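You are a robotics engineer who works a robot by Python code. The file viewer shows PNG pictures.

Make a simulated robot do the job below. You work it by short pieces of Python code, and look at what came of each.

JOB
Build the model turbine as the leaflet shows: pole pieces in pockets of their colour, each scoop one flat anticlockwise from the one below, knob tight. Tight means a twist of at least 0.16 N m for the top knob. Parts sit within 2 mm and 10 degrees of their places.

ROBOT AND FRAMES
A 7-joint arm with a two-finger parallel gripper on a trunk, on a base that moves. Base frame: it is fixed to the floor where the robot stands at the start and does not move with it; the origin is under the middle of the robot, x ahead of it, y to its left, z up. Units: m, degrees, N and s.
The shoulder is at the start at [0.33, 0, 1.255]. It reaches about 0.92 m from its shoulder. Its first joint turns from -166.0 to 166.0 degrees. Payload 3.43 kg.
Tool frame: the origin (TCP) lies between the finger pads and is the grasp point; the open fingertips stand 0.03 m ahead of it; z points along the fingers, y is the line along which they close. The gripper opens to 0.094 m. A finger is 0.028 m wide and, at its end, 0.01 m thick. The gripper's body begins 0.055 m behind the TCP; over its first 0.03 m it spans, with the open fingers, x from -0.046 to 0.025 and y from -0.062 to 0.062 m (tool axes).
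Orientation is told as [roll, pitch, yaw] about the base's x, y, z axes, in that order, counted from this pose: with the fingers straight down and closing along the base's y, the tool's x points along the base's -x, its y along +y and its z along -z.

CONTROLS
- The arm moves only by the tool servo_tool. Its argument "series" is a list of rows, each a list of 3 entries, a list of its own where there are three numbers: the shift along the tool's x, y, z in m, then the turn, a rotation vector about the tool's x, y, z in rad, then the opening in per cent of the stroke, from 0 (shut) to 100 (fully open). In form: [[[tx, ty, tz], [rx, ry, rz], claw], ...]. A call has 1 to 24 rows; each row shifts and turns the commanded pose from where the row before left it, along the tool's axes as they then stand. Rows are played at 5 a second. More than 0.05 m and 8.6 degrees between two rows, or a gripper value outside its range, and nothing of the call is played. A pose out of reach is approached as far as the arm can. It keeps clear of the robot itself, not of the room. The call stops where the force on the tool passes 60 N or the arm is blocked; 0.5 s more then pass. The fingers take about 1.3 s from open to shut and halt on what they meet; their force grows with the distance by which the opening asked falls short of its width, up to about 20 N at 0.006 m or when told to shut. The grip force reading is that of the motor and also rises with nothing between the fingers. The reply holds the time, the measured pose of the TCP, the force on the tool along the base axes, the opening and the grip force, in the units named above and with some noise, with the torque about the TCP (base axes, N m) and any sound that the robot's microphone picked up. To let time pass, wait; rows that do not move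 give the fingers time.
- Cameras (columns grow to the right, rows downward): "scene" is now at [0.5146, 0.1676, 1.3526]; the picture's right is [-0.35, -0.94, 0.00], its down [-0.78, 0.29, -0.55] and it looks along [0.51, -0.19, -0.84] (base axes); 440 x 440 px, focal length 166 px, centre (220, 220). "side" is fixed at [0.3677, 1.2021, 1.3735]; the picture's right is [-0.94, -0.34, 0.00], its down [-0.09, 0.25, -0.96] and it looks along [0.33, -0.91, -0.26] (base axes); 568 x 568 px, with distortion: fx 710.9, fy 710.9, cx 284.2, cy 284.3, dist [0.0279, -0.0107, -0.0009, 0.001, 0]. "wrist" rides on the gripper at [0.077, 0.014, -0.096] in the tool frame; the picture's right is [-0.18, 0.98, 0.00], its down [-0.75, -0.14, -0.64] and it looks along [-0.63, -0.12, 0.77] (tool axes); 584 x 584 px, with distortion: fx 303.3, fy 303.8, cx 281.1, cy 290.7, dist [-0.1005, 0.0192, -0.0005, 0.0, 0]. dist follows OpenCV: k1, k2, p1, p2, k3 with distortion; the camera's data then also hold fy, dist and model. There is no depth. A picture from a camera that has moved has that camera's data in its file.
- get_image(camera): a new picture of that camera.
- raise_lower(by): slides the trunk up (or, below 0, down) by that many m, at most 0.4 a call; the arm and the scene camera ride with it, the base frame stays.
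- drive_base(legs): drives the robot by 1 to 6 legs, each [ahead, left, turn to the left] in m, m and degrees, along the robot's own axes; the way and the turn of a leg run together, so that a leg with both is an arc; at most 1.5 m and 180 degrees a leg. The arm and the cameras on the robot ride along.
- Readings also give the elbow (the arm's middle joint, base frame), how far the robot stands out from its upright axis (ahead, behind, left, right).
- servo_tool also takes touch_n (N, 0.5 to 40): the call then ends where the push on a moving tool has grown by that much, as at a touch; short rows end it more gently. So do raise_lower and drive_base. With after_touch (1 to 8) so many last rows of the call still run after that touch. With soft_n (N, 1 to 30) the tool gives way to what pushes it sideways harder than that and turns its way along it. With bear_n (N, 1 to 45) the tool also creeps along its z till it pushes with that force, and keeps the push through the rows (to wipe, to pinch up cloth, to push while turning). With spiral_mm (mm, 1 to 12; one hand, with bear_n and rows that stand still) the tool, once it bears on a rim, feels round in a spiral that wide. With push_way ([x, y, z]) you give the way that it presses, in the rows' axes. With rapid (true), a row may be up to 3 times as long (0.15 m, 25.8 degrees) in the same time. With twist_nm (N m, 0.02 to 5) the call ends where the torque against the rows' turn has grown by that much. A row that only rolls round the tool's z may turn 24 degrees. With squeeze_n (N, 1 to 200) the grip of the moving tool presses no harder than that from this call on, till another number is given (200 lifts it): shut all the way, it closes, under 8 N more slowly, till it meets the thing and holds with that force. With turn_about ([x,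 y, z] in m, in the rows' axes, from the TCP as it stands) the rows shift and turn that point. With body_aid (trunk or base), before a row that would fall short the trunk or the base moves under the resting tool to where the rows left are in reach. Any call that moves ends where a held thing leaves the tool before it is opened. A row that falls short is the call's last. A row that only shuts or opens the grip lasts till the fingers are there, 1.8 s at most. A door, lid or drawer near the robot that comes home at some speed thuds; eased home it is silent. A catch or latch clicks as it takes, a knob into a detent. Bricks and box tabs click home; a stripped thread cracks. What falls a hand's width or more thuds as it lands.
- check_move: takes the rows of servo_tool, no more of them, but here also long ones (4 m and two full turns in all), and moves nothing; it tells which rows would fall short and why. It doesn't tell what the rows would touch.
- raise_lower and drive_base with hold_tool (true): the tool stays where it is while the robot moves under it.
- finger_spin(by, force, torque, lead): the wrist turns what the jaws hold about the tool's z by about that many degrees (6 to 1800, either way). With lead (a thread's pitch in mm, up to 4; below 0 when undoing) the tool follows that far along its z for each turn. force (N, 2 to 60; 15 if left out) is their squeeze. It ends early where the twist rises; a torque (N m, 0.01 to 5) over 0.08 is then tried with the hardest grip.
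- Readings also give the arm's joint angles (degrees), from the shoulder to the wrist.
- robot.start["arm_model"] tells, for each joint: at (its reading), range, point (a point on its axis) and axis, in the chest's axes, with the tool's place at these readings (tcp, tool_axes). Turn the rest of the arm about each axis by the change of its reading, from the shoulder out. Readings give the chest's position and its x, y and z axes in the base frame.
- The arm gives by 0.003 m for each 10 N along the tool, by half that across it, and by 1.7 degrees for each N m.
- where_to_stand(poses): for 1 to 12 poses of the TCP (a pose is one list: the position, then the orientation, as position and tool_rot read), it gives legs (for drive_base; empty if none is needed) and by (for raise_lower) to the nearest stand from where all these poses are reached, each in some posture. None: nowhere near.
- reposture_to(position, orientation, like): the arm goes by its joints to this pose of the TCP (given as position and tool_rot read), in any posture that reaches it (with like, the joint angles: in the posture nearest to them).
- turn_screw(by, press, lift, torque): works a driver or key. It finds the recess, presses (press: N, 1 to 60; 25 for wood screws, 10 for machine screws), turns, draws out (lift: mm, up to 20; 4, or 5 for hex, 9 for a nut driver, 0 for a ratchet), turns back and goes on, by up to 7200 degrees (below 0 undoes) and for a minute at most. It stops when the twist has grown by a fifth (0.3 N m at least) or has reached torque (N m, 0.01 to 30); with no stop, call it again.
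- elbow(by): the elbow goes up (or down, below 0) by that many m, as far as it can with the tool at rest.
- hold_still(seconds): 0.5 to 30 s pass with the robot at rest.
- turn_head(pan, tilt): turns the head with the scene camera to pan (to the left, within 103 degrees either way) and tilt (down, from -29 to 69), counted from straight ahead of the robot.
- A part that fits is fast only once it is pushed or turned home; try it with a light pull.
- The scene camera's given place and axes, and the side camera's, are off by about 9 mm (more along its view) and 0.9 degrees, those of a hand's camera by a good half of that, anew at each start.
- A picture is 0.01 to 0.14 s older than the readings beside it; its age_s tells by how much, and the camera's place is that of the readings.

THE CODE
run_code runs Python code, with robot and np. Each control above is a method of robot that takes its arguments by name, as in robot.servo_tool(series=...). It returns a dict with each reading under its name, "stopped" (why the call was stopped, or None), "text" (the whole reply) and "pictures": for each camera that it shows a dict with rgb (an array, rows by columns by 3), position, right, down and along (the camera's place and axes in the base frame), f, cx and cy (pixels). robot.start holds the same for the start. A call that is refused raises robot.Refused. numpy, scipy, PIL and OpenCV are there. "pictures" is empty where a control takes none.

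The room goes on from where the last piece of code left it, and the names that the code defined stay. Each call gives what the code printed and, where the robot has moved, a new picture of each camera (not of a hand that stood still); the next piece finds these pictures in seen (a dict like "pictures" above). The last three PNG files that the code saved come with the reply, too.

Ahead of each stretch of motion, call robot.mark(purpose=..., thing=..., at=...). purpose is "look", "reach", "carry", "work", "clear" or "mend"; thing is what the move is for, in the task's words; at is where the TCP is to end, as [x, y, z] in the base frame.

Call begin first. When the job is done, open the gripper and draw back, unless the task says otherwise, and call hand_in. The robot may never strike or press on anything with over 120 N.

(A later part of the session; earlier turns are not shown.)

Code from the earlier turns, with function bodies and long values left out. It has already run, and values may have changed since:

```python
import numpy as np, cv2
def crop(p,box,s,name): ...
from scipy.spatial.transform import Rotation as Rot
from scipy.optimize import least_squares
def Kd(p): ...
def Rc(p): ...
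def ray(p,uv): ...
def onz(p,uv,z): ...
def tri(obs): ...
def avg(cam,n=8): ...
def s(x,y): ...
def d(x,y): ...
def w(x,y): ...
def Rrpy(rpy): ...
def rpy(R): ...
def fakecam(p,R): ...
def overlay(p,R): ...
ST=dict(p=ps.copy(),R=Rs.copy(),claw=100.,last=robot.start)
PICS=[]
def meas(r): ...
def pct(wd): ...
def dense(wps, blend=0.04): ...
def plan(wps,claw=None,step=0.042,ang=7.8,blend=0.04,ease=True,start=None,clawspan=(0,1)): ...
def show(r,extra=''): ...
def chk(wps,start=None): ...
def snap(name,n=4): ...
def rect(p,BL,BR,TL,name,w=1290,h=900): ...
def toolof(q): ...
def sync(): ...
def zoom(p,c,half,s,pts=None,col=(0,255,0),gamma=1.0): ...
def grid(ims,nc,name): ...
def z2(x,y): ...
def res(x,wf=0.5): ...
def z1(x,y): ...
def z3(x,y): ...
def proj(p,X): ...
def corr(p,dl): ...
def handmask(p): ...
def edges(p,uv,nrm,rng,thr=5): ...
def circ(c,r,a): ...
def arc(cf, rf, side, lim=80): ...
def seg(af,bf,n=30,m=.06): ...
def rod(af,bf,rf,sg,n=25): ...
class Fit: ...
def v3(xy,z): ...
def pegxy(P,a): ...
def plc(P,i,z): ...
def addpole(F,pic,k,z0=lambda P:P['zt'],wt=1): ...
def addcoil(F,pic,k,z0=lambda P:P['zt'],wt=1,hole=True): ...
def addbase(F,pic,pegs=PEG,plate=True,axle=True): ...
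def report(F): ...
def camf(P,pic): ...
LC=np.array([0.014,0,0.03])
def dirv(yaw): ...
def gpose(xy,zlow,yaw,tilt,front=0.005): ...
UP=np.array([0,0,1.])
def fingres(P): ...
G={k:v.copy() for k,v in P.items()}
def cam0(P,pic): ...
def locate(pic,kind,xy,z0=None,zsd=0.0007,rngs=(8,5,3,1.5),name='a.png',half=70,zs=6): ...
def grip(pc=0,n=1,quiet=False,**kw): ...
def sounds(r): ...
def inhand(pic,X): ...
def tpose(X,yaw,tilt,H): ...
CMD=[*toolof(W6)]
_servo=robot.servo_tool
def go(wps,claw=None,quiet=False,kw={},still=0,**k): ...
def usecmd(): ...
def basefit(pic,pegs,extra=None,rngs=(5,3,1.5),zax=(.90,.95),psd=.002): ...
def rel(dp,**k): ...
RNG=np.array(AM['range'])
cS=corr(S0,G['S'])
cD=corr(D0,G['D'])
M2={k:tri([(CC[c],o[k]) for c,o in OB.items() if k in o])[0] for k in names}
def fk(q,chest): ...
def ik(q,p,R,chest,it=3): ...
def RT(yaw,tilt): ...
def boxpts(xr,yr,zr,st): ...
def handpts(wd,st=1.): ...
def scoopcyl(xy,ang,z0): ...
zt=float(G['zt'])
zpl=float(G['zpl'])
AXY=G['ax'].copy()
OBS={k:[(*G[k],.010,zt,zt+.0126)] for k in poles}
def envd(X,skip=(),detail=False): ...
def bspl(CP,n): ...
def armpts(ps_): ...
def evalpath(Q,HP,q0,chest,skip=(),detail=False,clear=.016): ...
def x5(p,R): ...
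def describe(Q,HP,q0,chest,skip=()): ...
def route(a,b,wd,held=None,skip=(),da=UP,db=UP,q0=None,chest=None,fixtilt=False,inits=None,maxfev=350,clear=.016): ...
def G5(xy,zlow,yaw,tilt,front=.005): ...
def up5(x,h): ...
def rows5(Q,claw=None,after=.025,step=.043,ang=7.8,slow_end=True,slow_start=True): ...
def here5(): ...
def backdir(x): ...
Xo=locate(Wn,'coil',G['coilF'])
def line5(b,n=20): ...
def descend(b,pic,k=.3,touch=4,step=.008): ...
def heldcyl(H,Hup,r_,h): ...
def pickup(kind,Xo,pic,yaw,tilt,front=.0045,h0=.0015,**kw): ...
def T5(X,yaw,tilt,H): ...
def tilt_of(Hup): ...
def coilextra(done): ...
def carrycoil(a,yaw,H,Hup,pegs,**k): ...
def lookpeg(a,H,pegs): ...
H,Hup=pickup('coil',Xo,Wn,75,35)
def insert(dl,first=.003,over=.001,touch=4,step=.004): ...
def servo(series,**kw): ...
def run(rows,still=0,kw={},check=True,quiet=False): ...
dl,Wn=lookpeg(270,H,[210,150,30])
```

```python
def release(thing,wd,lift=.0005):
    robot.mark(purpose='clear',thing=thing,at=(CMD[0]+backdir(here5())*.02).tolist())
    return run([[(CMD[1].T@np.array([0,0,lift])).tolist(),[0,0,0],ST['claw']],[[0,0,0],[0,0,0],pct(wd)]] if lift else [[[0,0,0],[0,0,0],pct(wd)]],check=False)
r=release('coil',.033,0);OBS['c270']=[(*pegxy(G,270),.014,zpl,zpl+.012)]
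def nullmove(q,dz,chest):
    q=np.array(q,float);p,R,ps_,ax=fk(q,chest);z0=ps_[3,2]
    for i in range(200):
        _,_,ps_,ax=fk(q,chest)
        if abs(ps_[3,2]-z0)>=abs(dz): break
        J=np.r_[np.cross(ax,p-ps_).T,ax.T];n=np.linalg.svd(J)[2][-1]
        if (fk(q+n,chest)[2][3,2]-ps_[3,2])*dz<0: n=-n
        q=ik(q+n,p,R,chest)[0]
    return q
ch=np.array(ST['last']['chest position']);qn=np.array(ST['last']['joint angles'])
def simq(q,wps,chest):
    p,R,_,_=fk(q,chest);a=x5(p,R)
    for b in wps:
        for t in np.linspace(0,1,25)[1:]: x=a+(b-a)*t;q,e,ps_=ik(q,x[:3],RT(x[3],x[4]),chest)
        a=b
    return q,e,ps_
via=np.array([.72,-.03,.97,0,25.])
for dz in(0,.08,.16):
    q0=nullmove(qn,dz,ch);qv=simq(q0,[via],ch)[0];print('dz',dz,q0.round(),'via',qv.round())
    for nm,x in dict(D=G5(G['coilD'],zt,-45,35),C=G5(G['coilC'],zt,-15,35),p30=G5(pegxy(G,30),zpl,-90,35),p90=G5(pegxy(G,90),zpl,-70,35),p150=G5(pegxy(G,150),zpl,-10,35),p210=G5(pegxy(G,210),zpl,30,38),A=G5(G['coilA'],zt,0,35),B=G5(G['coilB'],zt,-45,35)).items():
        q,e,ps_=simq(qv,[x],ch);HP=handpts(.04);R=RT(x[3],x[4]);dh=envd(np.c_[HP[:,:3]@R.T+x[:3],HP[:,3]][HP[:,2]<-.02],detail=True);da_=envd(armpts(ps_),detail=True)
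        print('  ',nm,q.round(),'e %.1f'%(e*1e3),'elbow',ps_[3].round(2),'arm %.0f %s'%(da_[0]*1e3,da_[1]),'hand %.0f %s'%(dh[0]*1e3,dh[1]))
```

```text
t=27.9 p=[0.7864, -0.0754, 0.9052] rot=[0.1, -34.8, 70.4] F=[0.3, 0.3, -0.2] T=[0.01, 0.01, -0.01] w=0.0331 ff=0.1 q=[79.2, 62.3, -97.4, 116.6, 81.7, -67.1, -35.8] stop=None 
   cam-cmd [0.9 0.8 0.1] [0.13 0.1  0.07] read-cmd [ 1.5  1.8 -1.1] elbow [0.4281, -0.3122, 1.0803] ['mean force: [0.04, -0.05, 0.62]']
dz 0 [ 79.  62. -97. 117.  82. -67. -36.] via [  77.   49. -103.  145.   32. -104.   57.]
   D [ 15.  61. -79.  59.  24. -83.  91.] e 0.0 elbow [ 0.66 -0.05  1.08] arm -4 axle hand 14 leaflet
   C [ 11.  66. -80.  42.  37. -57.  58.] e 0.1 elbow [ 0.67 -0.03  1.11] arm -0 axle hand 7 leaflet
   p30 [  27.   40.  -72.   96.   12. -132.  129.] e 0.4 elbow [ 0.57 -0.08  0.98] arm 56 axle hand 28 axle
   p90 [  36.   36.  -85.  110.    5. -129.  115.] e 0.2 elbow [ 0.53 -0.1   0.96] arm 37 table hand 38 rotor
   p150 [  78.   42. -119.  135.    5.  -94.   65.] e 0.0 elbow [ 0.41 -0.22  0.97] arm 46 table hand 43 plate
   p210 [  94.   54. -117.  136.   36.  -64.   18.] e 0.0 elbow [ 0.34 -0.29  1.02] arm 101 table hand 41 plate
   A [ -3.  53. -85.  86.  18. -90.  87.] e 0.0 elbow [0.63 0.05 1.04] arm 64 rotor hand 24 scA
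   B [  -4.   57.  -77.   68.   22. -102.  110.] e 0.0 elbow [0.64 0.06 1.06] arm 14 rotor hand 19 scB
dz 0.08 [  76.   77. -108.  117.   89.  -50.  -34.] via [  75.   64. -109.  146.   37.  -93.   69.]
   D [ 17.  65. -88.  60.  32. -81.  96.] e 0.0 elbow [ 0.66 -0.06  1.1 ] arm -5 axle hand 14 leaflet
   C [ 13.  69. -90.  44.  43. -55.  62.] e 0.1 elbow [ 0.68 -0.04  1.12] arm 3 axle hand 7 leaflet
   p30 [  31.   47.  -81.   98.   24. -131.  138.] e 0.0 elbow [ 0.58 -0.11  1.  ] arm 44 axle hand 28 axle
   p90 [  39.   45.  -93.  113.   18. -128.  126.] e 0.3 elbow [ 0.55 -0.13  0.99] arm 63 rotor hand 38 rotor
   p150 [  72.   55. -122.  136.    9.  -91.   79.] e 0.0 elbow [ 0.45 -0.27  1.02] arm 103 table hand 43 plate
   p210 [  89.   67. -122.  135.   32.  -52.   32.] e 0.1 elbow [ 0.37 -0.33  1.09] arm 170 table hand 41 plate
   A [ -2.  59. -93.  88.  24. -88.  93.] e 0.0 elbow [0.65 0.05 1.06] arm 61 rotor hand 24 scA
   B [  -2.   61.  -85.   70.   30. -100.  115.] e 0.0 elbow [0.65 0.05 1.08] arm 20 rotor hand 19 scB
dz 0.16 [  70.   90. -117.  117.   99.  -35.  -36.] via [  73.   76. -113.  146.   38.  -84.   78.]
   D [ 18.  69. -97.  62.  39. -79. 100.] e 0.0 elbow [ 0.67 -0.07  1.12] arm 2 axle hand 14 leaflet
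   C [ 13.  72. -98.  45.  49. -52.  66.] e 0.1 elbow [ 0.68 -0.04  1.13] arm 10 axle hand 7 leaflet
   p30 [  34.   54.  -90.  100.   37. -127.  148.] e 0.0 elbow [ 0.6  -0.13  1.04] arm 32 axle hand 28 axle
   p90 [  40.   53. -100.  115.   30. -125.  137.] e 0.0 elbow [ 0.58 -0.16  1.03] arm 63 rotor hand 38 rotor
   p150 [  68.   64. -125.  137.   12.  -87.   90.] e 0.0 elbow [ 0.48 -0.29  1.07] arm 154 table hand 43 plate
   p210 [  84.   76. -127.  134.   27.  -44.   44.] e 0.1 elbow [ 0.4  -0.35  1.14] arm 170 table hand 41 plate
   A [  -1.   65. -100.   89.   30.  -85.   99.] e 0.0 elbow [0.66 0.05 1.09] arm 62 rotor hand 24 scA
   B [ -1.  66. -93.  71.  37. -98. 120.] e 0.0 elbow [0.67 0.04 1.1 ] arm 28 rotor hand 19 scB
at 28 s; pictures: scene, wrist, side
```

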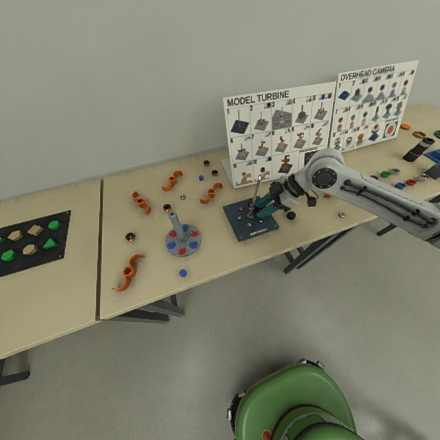

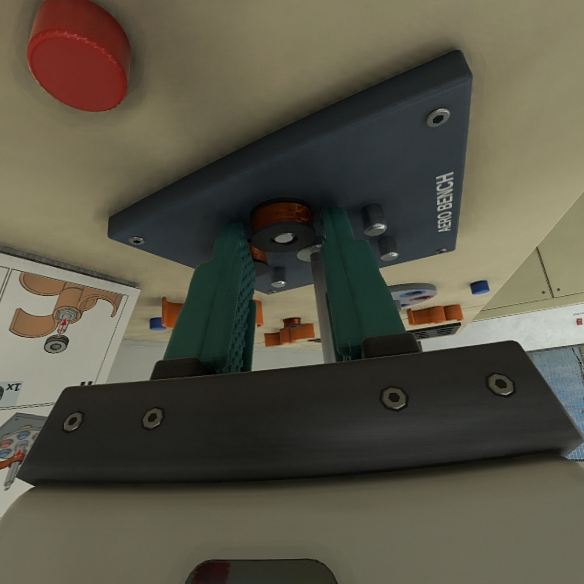

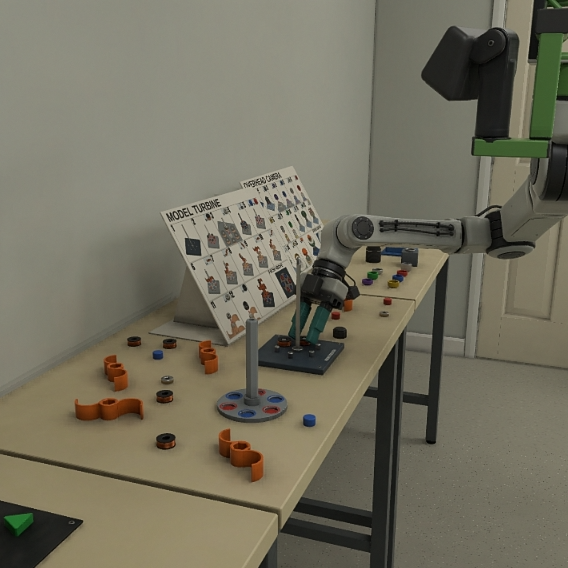

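```python
print('base front',onz(cS,(275,368),.25),onz(cS,(305,360),.15),onz(cS,(228,412),.15),'legs',onz(cS,(286,272),0),onz(cS,(183,314),0))
KP=dict(D=G5(G['coilD'],zt,-45,35),C=G5(G['coilC'],zt,-20,35),p30=G5(pegxy(G,30),zpl,-90,33),p90=G5(pegxy(G,90),zpl,-70,35),p150=G5(pegxy(G,150),zpl,-10,35),p210=G5(pegxy(G,210),zpl,30,38),A=G5(G['coilA'],zt,0,35),
 wA=G5(M2['washA'],zt,0,42),wB=G5(M2['washB'],zt,0,42),axlo=G5(AXY,zpl,0,42),axhi=G5(AXY,1.07,0,42),rothi=np.r_[AXY,1.22,0,0],rot=np.r_[M2['tube'][:2],1.0,0,0],
 redC=G5(G['redC'],zt,30,35),blueC=G5(G['blueC'],zt,30,35),blueB=G5(G['blueB'],zt,-30,35),k330=G5(pegxy(G,330),zpl+.02,90,35),scC=G5(M2['scC'],zt+.01,-50,42),scE=G5(M2['scE'],zt+.01,-30,42),scA=G5(M2['scA'],zt+.01,-40,42))
def swivels(x,chest):
    R=RT(x[3],x[4]);q0=np.array([60,80,-90,100,70,-70,0.])
    q,e,ps_=simq(q0,[x],chest)
    if e>.002: return None
    out=[]
    for sg in(1,-1):
        qq=q.copy();pn=None
        for i in range(45):
            p,_,ps_,ax=fk(qq,chest);J=np.r_[np.cross(ax,p-ps_).T,ax.T];n=np.linalg.svd(J)[2][-1]
            if pn is None: n*=sg*np.sign(n[2])
            elif n@pn<0: n=-n
            pn=n;u=ps_[5]-ps_[1];u/=np.linalg.norm(u);rt=np.cross(u,UP);rt/=np.linalg.norm(rt);uu=np.cross(rt,u);el=ps_[3]-ps_[1]
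            sw=np.degrees(np.arctan2(el@uu,el@rt));lim=np.minimum(qq-RNG[:,0],RNG[:,1]-qq).min()
            if abs(sw)<90: out.append((sw,lim,envd(armpts(ps_))))
            else: break
            qq=ik(qq+5*n,x[:3],R,chest)[0]
    out=np.array(out);ok=out[(out[:,1]>6)&(out[:,2]>.035)]
    return (round(ok[:,0].min()),round(ok[:,0].max())) if len(ok) else 'none'
for dx,dy,dz in[(.12,0,.15),(.12,.1,.15),(.12,.2,.15),(.16,.1,.15),(.16,.2,.15),(.1,.15,.1)]:
    c=np.array([.3302+dx,dy,1.255+dz]);print((dx,dy,dz),{k:swivels(x,c) for k,x in KP.items()})
```

```text
base front [ 0.2567 -0.01    0.25  ] [ 0.206  -0.2016  0.15  ] [0.1681 0.276  0.15  ] legs [ 0.6823 -0.4349  0.    ] [0.6788 0.4152 0.    ]
(0.12, 0, 0.15) {'D': (-90, 28), 'C': (-25, 29), 'p30': 'none', 'p90': (-79, -13), 'p150': 'none', 'p210': 'none', 'A': (-89, 23), 'wA': 'none', 'wB': (-44, 16), 'axlo': 'none', 'axhi': 'none', 'rothi': 'none', 'rot': (-40, 41), 'redC': (-89, 54), 'blueC': (-89, 53), 'blueB': (-89, 27), 'k330': (-73, 47), 'scC': (-90, 34), 'scE': (-90, 12), 'scA': (-89, -7)}
(0.12, 0.1, 0.15) {'D': (-89, 28), 'C': (-90, 28), 'p30': (-90, -5), 'p90': (-67, -6), 'p150': 'none', 'p210': (-55, -8), 'A': (-90, 13), 'wA': 'none', 'wB': (-89, 34), 'axlo': 'none', 'axhi': 'none', 'rothi': 'none', 'rot': (-41, 35), 'redC': (-88, 65), 'blueC': None, 'blueB': (-89, 26), 'k330': (-64, 52), 'scC': (-65, 32), 'scE': (-90, 22), 'scA': (-90, -89)}
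(0.12, 0.2, 0.15) {'D': (-88, 25), 'C': (-89, 28), 'p30': (-90, 18), 'p90': (-70, -3), 'p150': 'none', 'p210': (-78, 20), 'A': (-79, 3), 'wA': 'none', 'wB': (-90, 44), 'axlo': (-58, -11), 'axhi': (9, 28), 'rothi': (-16, 31), 'rot': (-40, 33), 'redC': None, 'blueC': None, 'blueB': (-82, 22), 'k330': (-60, 54), 'scC': (-48, 29), 'scE': (-89, 17), 'scA': 'none'}
(0.16, 0.1, 0.15) {'D': (-90, 24), 'C': (-88, 24), 'p30': (-83, -8), 'p90': 'none', 'p150': 'none', 'p210': (-43, -22), 'A': (-90, 10), 'wA': 'none', 'wB': (-90, 46), 'axlo': 'none', 'axhi': 'none', 'rothi': 'none', 'rot': (-40, 29), 'redC': (-90, 60), 'blueC': (-90, 70), 'blueB': (-90, 22), 'k330': (-61, 48), 'scC': (-56, 30), 'scE': (-90, 21), 'scA': 'none'}
(0.16, 0.2, 0.15) {'D': (-89, 25), 'C': (-89, 24), 'p30': (-85, 13), 'p90': 'none', 'p150': 'none', 'p210': (-59, 19), 'A': (-66, -10), 'wA': 'none', 'wB': (-88, 43), 'axlo': (-43, -28), 'axhi': 'none', 'rothi': (-16, 28), 'rot': (-37, -15), 'redC': None, 'blueC': None, 'blueB': (-79, 19), 'k330': (-56, 54), 'scC': (-42, 24), 'scE': (-89, 17), 'scA': 'none'}
(0.1, 0.15, 0.1) {'D': (-88, 31), 'C': (-88, 31), 'p30': (-90, 10), 'p90': (-80, 9), 'p150': 'none', 'p210': (-72, 27), 'A': (-90, 18), 'wA': 'none', 'wB': (-89, 47), 'axlo': (-55, -13), 'axhi': 'none', 'rothi': (-15, 25), 'rot': (-31, 44), 'redC': None, 'blueC': None, 'blueB': (-85, 29), 'k330': (-54, 58), 'scC': (-38, 33), 'scE': (-89, 28), 'scA': 'none'}
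at 28 s; pictures: none, as the robot has not moved
```

```python
def swivel_of(ps_):
    u=ps_[5]-ps_[1];u/=np.linalg.norm(u);rt=np.cross(u,UP);rt/=np.linalg.norm(rt);uu=np.cross(rt,u);el=ps_[3]-ps_[1];return np.degrees(np.arctan2(el@uu,el@rt))
def iksw(x,sw,chest):
    R=RT(x[3],x[4]);best=None
    def f(q):
        p,RR,ps_,_=fk(q,chest);return np.r_[(p-x[:3])*10,Rot.from_matrix(RR@R.T).as_rotvec(),np.radians(swivel_of(ps_)-sw)]
    for q0 in([60,80,-90,100,70,-70,-x[3]],[30,60,-90,80,30,-70,60-x[3]]):
        so=least_squares(f,np.array(q0,float),x_scale=30,max_nfev=60);q=so.x
        if so.cost>1e-5: continue
        if q[5]>0: q[4]+=180;q[5]*=-1;q[6]+=180
        q=(q+180)%360-180;return q
for st in[(.12,.1,.15),(.06,.12,.08)]:
  c=np.array([.3302+st[0],st[1],1.255+st[2]]);print(st)
  for k in KP:
    L=[]
    for sw in(-40,-15,10):
        q=iksw(KP[k],sw,c);L.append('-' if q is None else f"{q.round().astype(int).tolist()} {envd(armpts(fk(q,c)[2]))*1e3:.0f}")
    print('  ',k,' | '.join(L))
```

```text
(0.12, 0.1, 0.15)
   D [42, 41, -92, 74, 7, -76, 93] 19 | [42, 55, -112, 77, 21, -72, 108] 39 | [37, 69, -129, 80, 33, -65, 124] 79
   C [36, 45, -86, 62, 14, -55, 66] 24 | [37, 57, -108, 65, 24, -50, 82] 48 | [34, 68, -127, 66, 32, -43, 99] 77
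   p30 [70, 38, -117, 106, 12, -112, 137] 57 | [61, 55, -126, 110, 31, -105, 157] 45 | [49, 71, -136, 112, 46, -92, 173] 61
   p90 [81, 39, -134, 115, -1, -107, 125] 63 | [65, 55, -138, 118, 16, -104, 147] 63 | [51, 70, -145, 121, 30, -94, 167] 63
   p150 [132, 44, -156, 125, -9, -58, 48] 177 | [109, 56, -155, 124, -14, -58, 75] 177 | [89, 68, -159, 124, -18, -60, 102] 177
   p210 [142, 39, -135, 124, 46, -60, -32] 170 | [124, 55, -138, 123, 42, -41, -13] 170 | [108, 70, -148, 120, 20, -22, 22] 170
   A [22, 37, -114, 98, -1, -84, 96] 66 | [14, 54, -126, 100, 11, -82, 115] 71 | [4, 70, -137, 102, 22, -75, 134] 98
   wA [60, 36, -119, 97, -9, -61, 72] 14 | [50, 53, -129, 98, -4, -61, 95] 14 | [38, 68, -141, 99, -1, -59, 118] 14
   wB [136, 37, -98, 96, 65, -57, -45] 149 | [132, 53, -112, 96, 74, -40, -37] 149 | [124, 67, -125, 97, 82, -21, -30] 149
   axlo [136, 41, -151, 121, 0, -45, 28] 160 | [114, 55, -150, 118, -13, -41, 61] 160 | [96, 67, -155, 116, -26, -43, 94] 160
   axhi [123, 46, -130, 152, 15, -77, 31] 210 | [111, 67, -133, 151, 9, -65, 55] 314 | [98, 86, -140, 148, -2, -56, 82] 355
   rothi [74, 57, -66, 143, 86, -129, 60] 298 | [81, 78, -80, 143, 91, -105, 61] 387 | [82, 100, -91, 143, 96, -81, 60] 387
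   rot [54, 43, -108, 131, 43, -108, 77] 104 | [47, 64, -116, 132, 54, -90, 91] 295 | [38, 83, -126, 133, 59, -70, 103] 309
   redC [95, 51, -64, 47, 81, -77, -90] 166 | [97, 57, -82, 47, 97, -70, -90] 166 | [96, 64, -98, 46, 114, -63, -93] 166
   blueC - | - | -
   blueB [44, 40, -97, 81, 5, -72, 85] 33 | [42, 55, -115, 83, 17, -69, 102] 41 | [35, 69, -131, 85, 26, -62, 120] 82
   k330 [91, 40, -92, 100, 75, -92, -81] 111 | [88, 56, -106, 100, 88, -73, -78] 118 | [81, 72, -118, 100, 103, -55, -80] 118
   scC [9, 45, -86, 59, 8, -86, 114] 57 | [11, 56, -107, 63, 26, -84, 126] 88 | [8, 67, -125, 67, 43, -77, 137] 115
   scE [115, 39, -99, 88, 27, -42, 17] 159 | [111, 54, -117, 87, 22, -31, 43] 159 | [103, 68, -133, 83, 2, -20, 84] 159
   scA [-4, 37, -109, 95, 14, -120, 148] 159 | [-10, 54, -121, 100, 38, -113, 167] 104 | [-20, 69, -132, 102, 55, -100, -180] 159
(0.06, 0.12, 0.08)
   D [36, 49, -83, 70, 13, -78, 86] 23 | [38, 62, -104, 73, 28, -73, 100] 26 | [35, 75, -122, 76, 41, -64, 114] 60
   C [29, 53, -79, 55, 24, -56, 59] 24 | [32, 63, -101, 58, 36, -51, 72] 34 | [30, 73, -121, 60, 46, -42, 85] 64
   p30 [60, 42, -101, 105, 17, -118, 131] 61 | [57, 60, -114, 109, 38, -109, 150] 46 | [50, 77, -126, 111, 53, -95, 165] 59
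   p90 [72, 41, -117, 117, 5, -113, 117] 63 | [63, 60, -125, 121, 24, -107, 139] 63 | [53, 77, -134, 123, 37, -95, 158] 63
   p150 [117, 43, -138, 131, 3, -71, 46] 123 | [100, 60, -140, 131, 1, -65, 71] 177 | [84, 76, -147, 130, -3, -60, 97] 177
   p210 [124, 41, -118, 126, 50, -66, -22] 121 | [112, 59, -125, 126, 49, -47, -6] 170 | [100, 77, -136, 124, 35, -26, 21] 170
   A [24, 41, -104, 103, 5, -88, 86] 68 | [19, 59, -118, 105, 17, -83, 106] 65 | [11, 76, -131, 107, 26, -74, 125] 90
   wA [54, 40, -105, 100, 2, -65, 63] 14 | [49, 58, -119, 101, 7, -61, 85] 14 | [40, 75, -133, 101, 9, -56, 108] 14
   wB [124, 42, -90, 99, 64, -60, -33] 138 | [123, 58, -106, 99, 72, -42, -25] 149 | [116, 74, -121, 100, 78, -23, -16] 149
   axlo [119, 41, -133, 126, 10, -57, 29] 119 | [104, 59, -137, 125, 2, -49, 57] 160 | [89, 75, -144, 122, -10, -44, 89] 160
   axhi [102, 49, -102, 149, 30, -86, 37] 164 | [100, 71, -111, 149, 29, -70, 56] 283 | [94, 93, -122, 148, 20, -54, 79] 355
   rothi [64, 66, -55, 129, 91, -132, 58] 285 | [73, 85, -70, 129, 98, -109, 56] 387 | [77, 105, -82, 128, 106, -87, 51] 387
   rot [47, 48, -90, 128, 55, -115, 74] 103 | [46, 68, -102, 129, 66, -95, 84] 266 | [41, 88, -113, 130, 73, -73, 91] 309
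   redC [88, 57, -61, 47, 82, -80, -83] 166 | [91, 63, -79, 47, 98, -72, -83] 166 | [90, 70, -95, 45, 115, -66, -86] 166
   blueC - | - | -
   blueB [37, 46, -86, 78, 12, -75, 78] 41 | [39, 61, -106, 81, 25, -70, 94] 33 | [35, 75, -124, 83, 36, -61, 109] 67
   k330 [78, 46, -78, 95, 81, -96, -77] 109 | [80, 62, -95, 96, 95, -78, -76] 117 | [75, 77, -110, 95, 111, -62, -81] 118
   scC [8, 52, -80, 56, 12, -86, 106] 35 | [11, 63, -102, 60, 30, -83, 117] 64 | [9, 73, -121, 63, 47, -77, 128] 92
   scE [102, 44, -89, 88, 30, -49, 21] 149 | [102, 60, -108, 88, 31, -38, 42] 159 | [97, 75, -127, 86, 21, -25, 73] 159
   scA [3, 41, -104, 103, 13, -125, 138] 128 | [-1, 59, -116, 108, 37, -118, 158] 87 | [-9, 75, -128, 110, 55, -104, 173] 142
at 28 s; pictures: none, as the robot has not moved
```

```python
a=here5();b1=np.array([.77,-.14,1.05,35,28.])
Q1=bspl([a,a+np.r_[backdir(a)*.04,0,0],np.array([.765,-.135,1.0,50,31.]),b1],80)
q1=describe(Q1[::2],handpts(.034),ST['last']['joint angles'],ch)
dB=np.array([.05,.12,.08]);c2=ch+dB;a2=b1+np.r_[dB,0,0]
print('swivel',swivel_of(fk(q1,c2)[2]))
for dz in(.12,.2,.26):
    q2=nullmove(q1,dz,c2);print(dz,q2.round(),swivel_of(fk(q2,c2)[2]))
    bD=up5(G5(G['coilD'],zt+.0015,-45,33),.02)
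    Q,q3=route(a2,bD,.044,q0=q2,chest=c2,da=[0,1,0],maxfev=120,inits=[(0,0),(0,1),(-1,1)])
    h30=G5(pegxy(G,30),zpl+.016,-90,33)
    Q,q4=route(up5(bD,-.02),h30,.028,q0=q3,chest=c2,skip=('coilD',),maxfev=120,fixtilt=True)
    bC=up5(G5(G['coilC'],zt+.0015,-25,35),.02)
    Q,q5=route(up5(h30,-.015),bC,.034,q0=q4,chest=c2,da=backdir(h30),maxfev=120)
```

```text
len 0.16 hand: all 2mm plate, mid 21mm c270, end 72mm axle; arm 128mm axle; limit 14 (j4); ikerr 0.0; end q [ 86.  73. -86. 133.  75. -76.  10.] elbow [ 0.39 -0.35  1.15]
swivel -17.942232771630756
0.12 [ 86.  93. -98. 133.  80. -54.  14.] 6.114669274698636
cost 0.402 ctrl [[0.82, 0.002, 1.13, 35.0, 28.0], [0.862, -0.004, 1.109, 26.627, 34.136], [0.923, 0.056, 1.034, -12.377, 23.111], [1.04, 0.022, 0.942, -45.0, 33.0]]
 len 0.33 hand: all 10mm leaflet, mid 13mm leaflet, end 10mm leaflet; arm 44mm axle; limit 13 (j4); ikerr 0.3; end q [  37.   65. -103.   73.   34.  -73.   99.] elbow [ 0.67 -0.05  1.17]
cost 0.462 ctrl [[1.04, 0.022, 0.919, -45.0, 33.0], [0.976, 0.023, 0.958, -68.092, 33.0], [1.013, 0.04, 0.935, -45.817, 33.0], [0.824, 0.003, 0.937, -90.0, 33.0]]
 len 0.25 hand: all 1mm table, mid 15mm leaflet, end 7mm axle; arm 34mm axle; limit -2 (j6); ikerr 0.2; end q [  58.   51. -104.  107.   28. -116.  139.] elbow [ 0.56 -0.1   1.09]
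cost 0.473 ctrl [[0.824, 0.014, 0.922, -90.0, 33.0], [0.951, 0.012, 0.934, -54.107, 8.882], [0.956, 0.041, 0.954, -59.94, 28.664], [1.112, 0.034, 0.933, -25.0, 35.0]]
 len 0.31 hand: all 1mm plate, mid 9mm pegs, end 10mm coilC; arm 43mm axle; limit 0 (j6); ikerr 0.2; end q [  29.   67. -102.   57.   39.  -53.   77.] elbow [ 0.69 -0.01  1.18]
0.2 [  83.  107. -107.  133.   83.  -39.   17.] 22.692688274592324
cost 0.402 ctrl [[0.82, 0.002, 1.13, 35.0, 28.0], [0.862, -0.004, 1.109, 26.627, 34.136], [0.923, 0.056, 1.034, -12.377, 23.111], [1.04, 0.022, 0.942, -45.0, 33.0]]
 len 0.33 hand: all 10mm leaflet, mid 13mm leaflet, end 10mm leaflet; arm 59mm axle; limit 13 (j4); ikerr 0.4; end q [  36.   71. -111.   74.   40.  -69.  104.] elbow [ 0.68 -0.06  1.2 ]
cost 0.299 ctrl [[1.04, 0.022, 0.921, -45.0, 33.0], [0.957, 0.032, 0.957, -70.201, 33.0], [0.925, 0.005, 0.931, -65.432, 33.0], [0.824, 0.003, 0.936, -90.0, 33.0]]
 len 0.25 hand: all 1mm table, mid 16mm leaflet, end 7mm axle; arm 48mm axle; limit 4 (j6); ikerr 0.1; end q [  56.   61. -111.  109.   38. -111.  149.] elbow [ 0.58 -0.12  1.14]
cost 0.363 ctrl [[0.824, 0.014, 0.923, -90.0, 33.0], [0.918, 0.013, 0.944, -64.521, 31.468], [0.954, 0.046, 0.934, -61.853, 34.264], [1.112, 0.034, 0.931, -25.0, 35.0]]
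 len 0.31 hand: all 1mm plate, mid 12mm pegs, end 10mm coilC; arm 48mm axle; limit 5 (j6); ikerr 0.2; end q [  29.   72. -113.   58.   45.  -49.   83.] elbow [ 0.7  -0.02  1.21]
0.26 [  79.  118. -116.  133.   84.  -26.   19.] 35.92536789178443
cost 0.402 ctrl [[0.82, 0.002, 1.13, 35.0, 28.0], [0.862, -0.004, 1.109, 26.627, 34.136], [0.923, 0.056, 1.034, -12.377, 23.111], [1.04, 0.022, 0.942, -45.0, 33.0]]
 len 0.33 hand: all 10mm leaflet, mid 13mm leaflet, end 10mm leaflet; arm 69mm axle; limit 6 (j2); ikerr 0.4; end q [  35.   74. -116.   75.   44.  -67.  107.] elbow [ 0.69 -0.06  1.22]
cost 0.276 ctrl [[1.04, 0.022, 0.921, -45.0, 33.0], [0.935, 0.034, 0.953, -68.982, 33.0], [0.872, -0.0, 0.922, -78.691, 33.0], [0.824, 0.003, 0.937, -90.0, 33.0]]
 len 0.24 hand: all 1mm table, mid 15mm pegs, end 7mm axle; arm 56mm axle; limit 8 (j6); ikerr 0.1; end q [  55.   67. -115.  110.   45. -106.  154.] elbow [ 0.6  -0.13  1.17]
cost 0.367 ctrl [[0.824, 0.014, 0.922, -90.0, 33.0], [0.908, -0.011, 0.957, -66.387, 32.497], [0.966, 0.034, 0.943, -67.902, 23.952], [1.112, 0.034, 0.93, -25.0, 35.0]]
 len 0.31 hand: all 1mm plate, mid 13mm pegs, end 10mm coilC; arm 49mm axle; limit 10 (j6); ikerr 0.2; end q [  28.   73. -116.   58.   47.  -48.   84.] elbow [ 0.7  -0.02  1.21]
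at 28 s; pictures: none, as the robot has not moved
```

```python
bD=G5(G['coilD'],zt+.0015,-45,33)
robot.mark(purpose='reach',thing='coil',at=bD[:3].tolist())
r=run(rows5(Q1,pct(.044)))
def after_body(r):
    ST['last']=r;p,R=toolof(robot.get_image(camera='wrist')['pictures']['wrist']);pm,Rm=meas(r)
    CMD[:]=[(p+pm)/2,Rot.from_matrix([R,Rm]).mean().as_matrix()];usecmd();show(r);print(r['robot x, y, heading'],r['chest position'],r['elbow'],sounds(r))
r=robot.raise_lower(by=.08);after_body(r)
if not r['stopped']:
    r=robot.drive_base(legs=[[.05,.12,0]]);after_body(r)
if not r['stopped']:
    r=robot.elbow(by=.23);after_body(r)
S5=avg('scene',6);D5=avg('side',6);Wn=snap('w')
```

```text
t=29.9 p=[0.7692, -0.1367, 1.0503] rot=[-0.1, -28.0, 34.6] F=[-1.0, 0.0, 0.5] T=[-0.02, 0.03, -0.02] w=0.0439 ff=0.0 q=[85.3, 72.6, -85.9, 133.4, 74.3, -77.2, 11.4] stop=None 
   cam-cmd [-1.4  2.6 -1.1] [ 0.17 -0.11 -0.38] read-cmd [-0.8  3.3  0.3] elbow [0.3954, -0.351, 1.1489] []
t=31.4 p=[0.7689, -0.1361, 1.1284] rot=[0.2, -28.2, 34.6] F=[-0.1, 0.4, 0.2] T=[0.02, 0.01, -0.01] w=0.0439 ff=0.2 q=[85.4, 72.9, -86.2, 133.3, 74.5, -76.7, 11.3] stop=None 
[0.0018, -0.0, 0.0] [0.3306, 0.0002, 1.3353] [0.3946, -0.349, 1.2274] []
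t=32.9 p=[0.8208, -0.019, 1.1279] rot=[0.1, -28.1, 34.6] F=[0.9, -0.3, -0.4] T=[0.01, 0.02, 0.0] w=0.0439 ff=0.0 q=[85.3, 72.9, -86.1, 133.3, 74.5, -76.8, 11.3] stop=None 
[0.0514, 0.1195, -0.2] [0.3812, 0.1181, 1.3341] [0.4464, -0.2334, 1.2306] []
t=34.6 p=[0.8208, -0.019, 1.1279] rot=[0.1, -28.2, 34.6] F=[0.1, -0.2, -0.6] T=[0.01, 0.0, -0.01] w=0.0439 ff=0.0 q=[81.8, 110.1, -109.5, 133.6, 81.6, -35.2, 20.3] stop=None 
[0.0514, 0.1195, -0.2] [0.3811, 0.1182, 1.3338] [0.4671, -0.2231, 1.4501] []
at 35 s; pictures: scene, wrist, side
```

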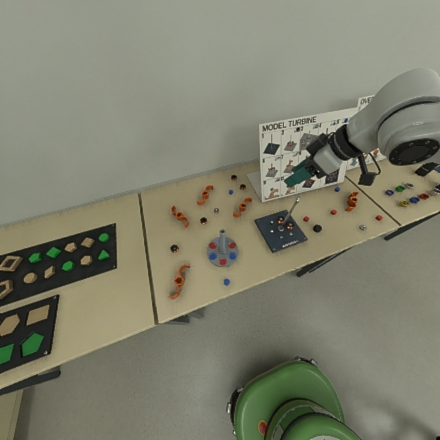

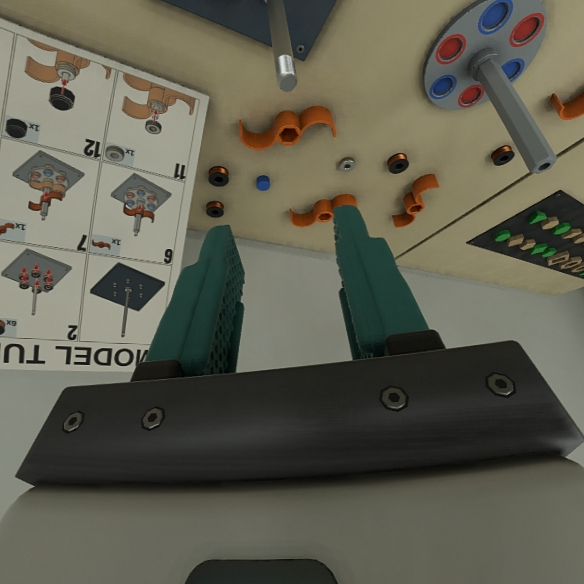

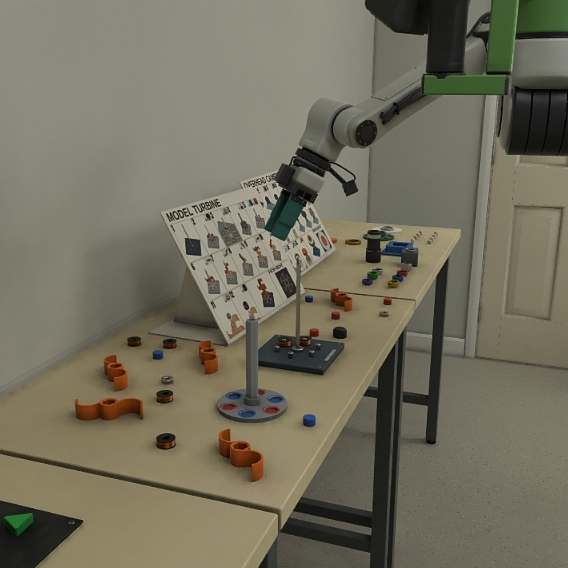

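```python
WA=Wn
def ex(Fq):
    for k in('coilA','coilB','coilC','coilD'): addcoil(Fq,WA,k)
    addpole(Fq,WA,'blueB')
fm,Fq=basefit(WA,[],extra=ex,zax=(.98,1.035),psd=.004);eA=Fq.P['e']
for k in('coilD','coilC','coilA'): print(k,(fm(v3(G[k],zt))-v3(G[k],zt))*1e3)
print('ax',(fm(v3(AXY,1.05))-v3(AXY,1.05))*1e3)
grid([zoom(WA,(360,130),200,3,Fq.pts(WA))],1,'a.png')
grid([zoom(WA,(490,90),92,6),zoom(WA,(288,100),69,8)],2,'b.png')
```

```text
base fit e [-0.66 -1.79 -2.57 -0.13 -0.05  0.02] rms 0.17 n 274
coilD [1.8077 1.9026 0.044 ]
coilC [ 1.7935  1.978  -0.1116]
coilA [1.4369 1.7047 0.101 ]
ax [2.2184 1.8048 0.5827]
at 35 s; pictures: a.png
```

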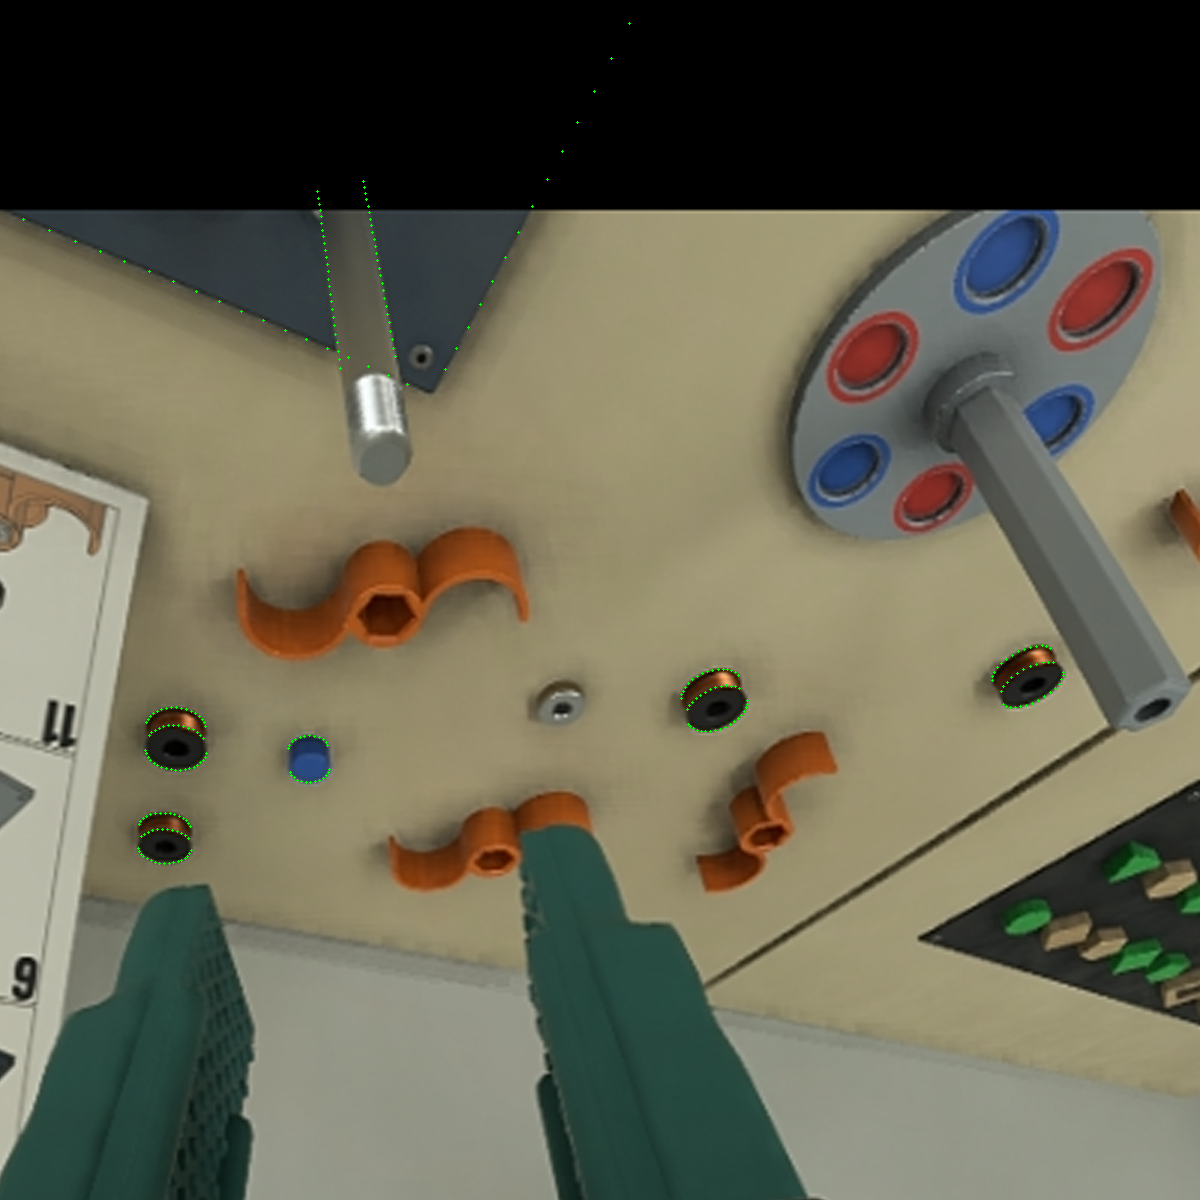

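```python
cA=corr(WA,G['w']+eA)
def ortho(cam,c,z,half,res=.00015,gamma=.8,gridmm=10):
    n=int(2*half/res);g=(np.arange(n)+.5)*res-half;X,Y=np.meshgrid(-g,-g,indexing='ij')  # up = +x, left = +y
    uv=proj(cam,np.c_[X.ravel()+c[0],Y.ravel()+c[1],np.full(n*n,z)]).reshape(n,n,2).astype(np.float32)
    im=cv2.remap(cam['rgb'],uv[...,0],uv[...,1],cv2.INTER_CUBIC);im=(255*(im/255.)**gamma).astype(np.uint8)
    for a in np.arange(-int(half*1e3/gridmm),int(half*1e3/gridmm)+1)*gridmm*1e-3:
        for b in np.arange(-int(half*1e3/gridmm),int(half*1e3/gridmm)+1)*gridmm*1e-3:
            cv2.circle(im,(int((half-b)/res),int((half-a)/res)),3 if a==b==0 else 1,(0,255,0),-1)
    return im
print(tri([(cA,(160+388/3-.33,-70+614/3-.33)),(cD,d(445,570))]), tri([(cA,(160+1152/3-.33,-70+708/3-.33)),(cD,d(576,481))]))
print('axtop',onz(cA,(160+382/3-.33,-70+461/3-.33),1.056))
grid([ortho(cA,M2['scD'],zt+.026,.065),ortho(cA,M2['tube'],zt+.008,.065)],2,'a.png')
grid([zoom(D5,(252,380),70,7)],1,'b.png')
OFF=np.array([.0016,.0016,0])
_gi=robot.get_image
def getw():
    q=dict(_gi(camera='wrist')['pictures']['wrist']);q['position']=q['position']-OFF;return q
def snap(name='w',n=4):
    p=avg('wrist',n);p['position']=p['position']-OFF;p['name']=name;p['cmd']=(CMD[0].copy(),CMD[1].copy());p['width']=ST['last']['width'];PICS.append(p);return p
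def servo(series,**kw):
    r=_servo(series=series,**kw);n=len(series)
    if r['stopped']:
        import re;m=re.search(r'row (\d+)',r['stopped']);n=int(m.group(1)) if m else n
    path=[(CMD[0].copy(),CMD[1].copy())]
    for t,rv,c in series[:n]:
        p,R=path[-1];path.append((p+R@np.array(t),R@Rot.from_rotvec(rv).as_matrix()))
    CMD[:]=list(path[-1])
    if r['stopped']:
        pa=(toolof(getw())[0]+np.array(r['position'])-OFF)/2
        if "row's line" in r['stopped'] and np.linalg.norm(path[-1][0]-path[-2][0])>1e-5:
            u=path[-1][0]-path[-2][0];u/=np.linalg.norm(u);CMD[0]=path[-1][0]+u*np.dot(pa-path[-1][0],u)
        else: CMD[:]=[pa,meas(r)[1]]
    return r
def run(rows,still=0,kw={},check=True,quiet=False):
    rows=rows+[[[0,0,0],[0,0,0],rows[-1][2]]]*still
    for ch in np.array_split(np.arange(len(rows)),int(np.ceil(len(rows)/24))):
        rr=[rows[i] for i in ch]
        if check:
            tx=robot.check_move(series=rr)['text']
            if 'every row is in reach' not in tx: raise RuntimeError(tx)
        r=servo(rr,**kw)
        if r['stopped']: break
    ST['last']=r;ST['claw']=rows[-1][2]
    p,R=toolof(getw());usecmd()
    if not quiet: show(r);print('   cam-cmd',np.round((p-CMD[0])*1e3,1),np.round(np.degrees(Rot.from_matrix(R@CMD[1].T).as_rotvec()),2),'read-cmd',np.round((r['position']-OFF-CMD[0])*1e3,1),'elbow',r['elbow'],[s_ for s_ in sounds(r) if not s_.startswith('stopped')])
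    return r
def after_body(r):
    ST['last']=r;p,R=toolof(getw());pm,Rm=meas(r)
    CMD[:]=[(p+pm-OFF)/2,Rot.from_matrix([R,Rm]).mean().as_matrix()];usecmd();show(r);print(r['robot x, y, heading'],r['chest position'],r['elbow'],sounds(r))
CMD[0]=CMD[0]-OFF;usecmd()
```

```text
(array([0.9348, 0.0667, 0.8867]), [array([-0.1,  0.7]), array([0.3, 0.3])]) (array([0.7833, 0.2155, 1.0115]), [array([ 0., -0.]), array([-0., -0.])])
axtop [ 0.7894 -0.0261  1.056 ]
at 35 s; pictures: a.png, b.png
```

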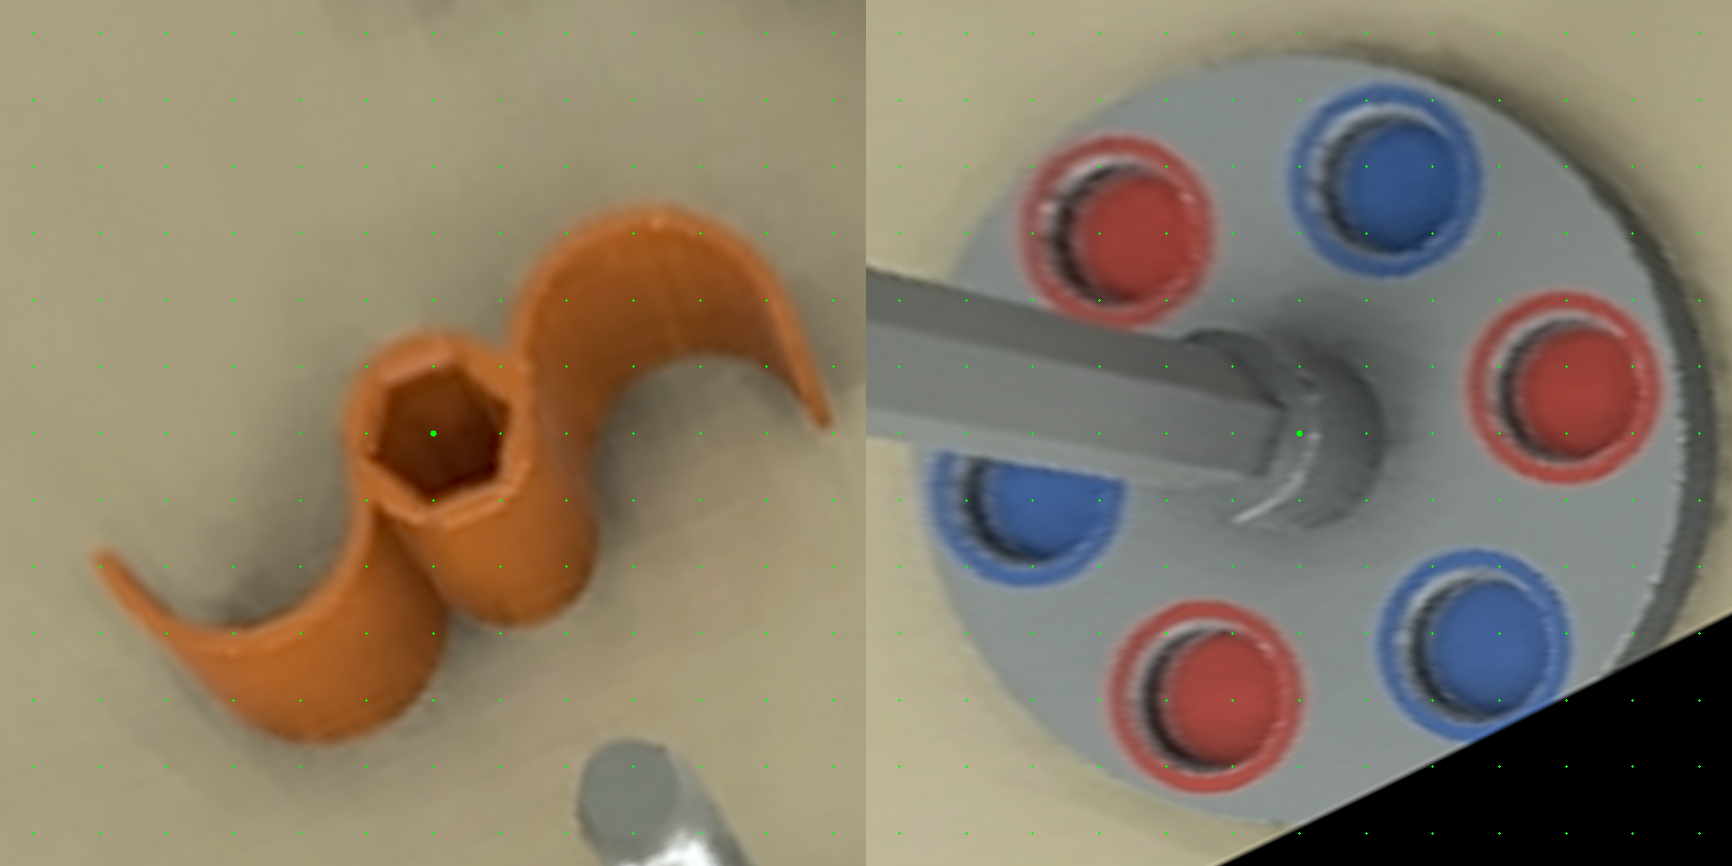

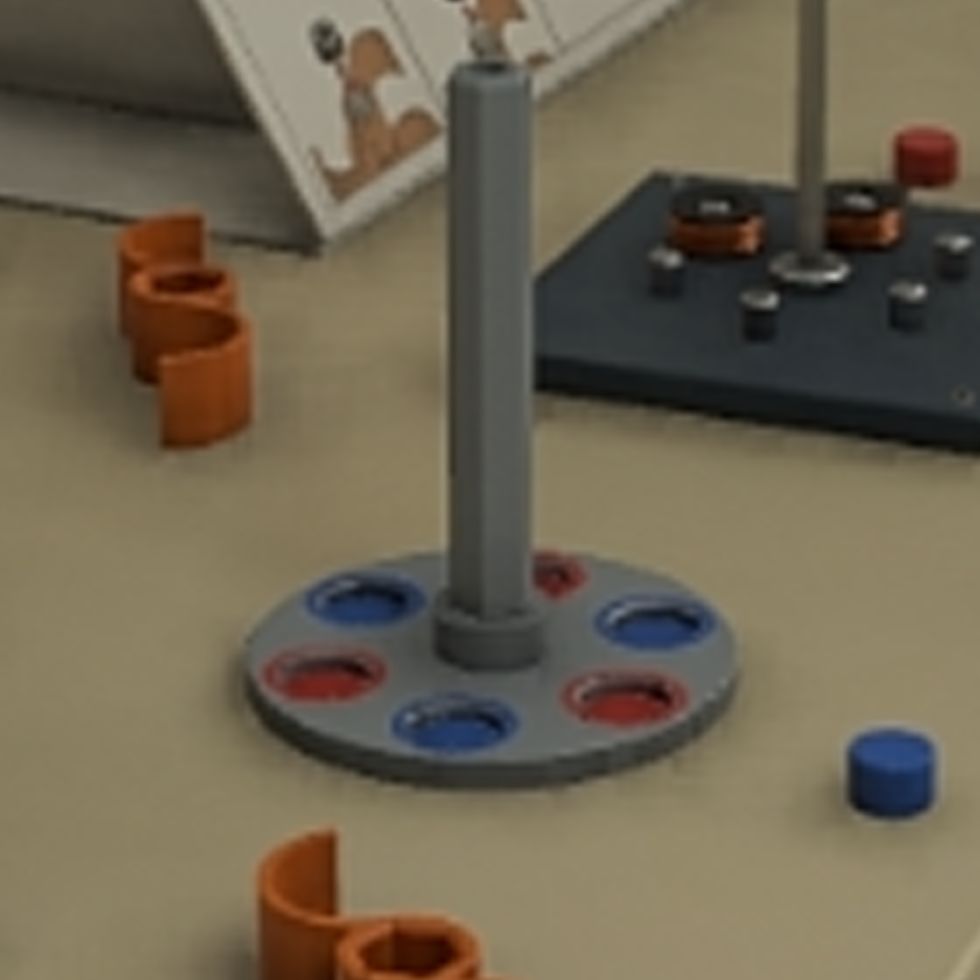

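```python
Q,qe=route(here5(),up5(bD,.02),.044,da=[.3,.9,0],maxfev=300,inits=[(0,0),(0,1),(-1,1)],clear=.02)
r=run(rows5(Q))
Wn=snap();Xo=locate(Wn,'coil',G['coilD'])
```

```text
cost 0.389 ctrl [[0.826, -0.001, 1.129, 34.65, 28.205], [0.889, -0.005, 1.069, 10.33, 30.486], [0.968, 0.055, 0.981, -17.372, 30.927], [1.04, 0.022, 0.93, -45.0, 33.0]]
 len 0.32 hand: all 10mm leaflet, mid 16mm leaflet, end 10mm leaflet; arm 55mm axle; limit 13 (j4); ikerr 0.2; end q [  37.   69. -110.   75.   39.  -71.  103.] elbow [ 0.68 -0.06  1.19]
t=37.6 p=[1.0401, 0.0223, 0.9151] rot=[0.1, -33.0, -45.0] F=[-0.2, 0.1, 0.4] T=[-0.01, 0.02, 0.01] w=0.0439 ff=0.0 q=[36.7, 69.1, -109.1, 74.8, 38.2, -70.9, 103.0] stop=None 
   cam-cmd [-0.8 -0.7  1.2] [-0.03 -0.1   0.1 ] read-cmd [-1.9 -1.3  0.2] elbow [0.6757, -0.0559, 1.1898] []
coil at [1.0484 0.013  0.8602] shift mm [ 1.2 -2.2 -0.4] rms 0.09 n 154
at 38 s; pictures: scene, wrist, side, a.png
```

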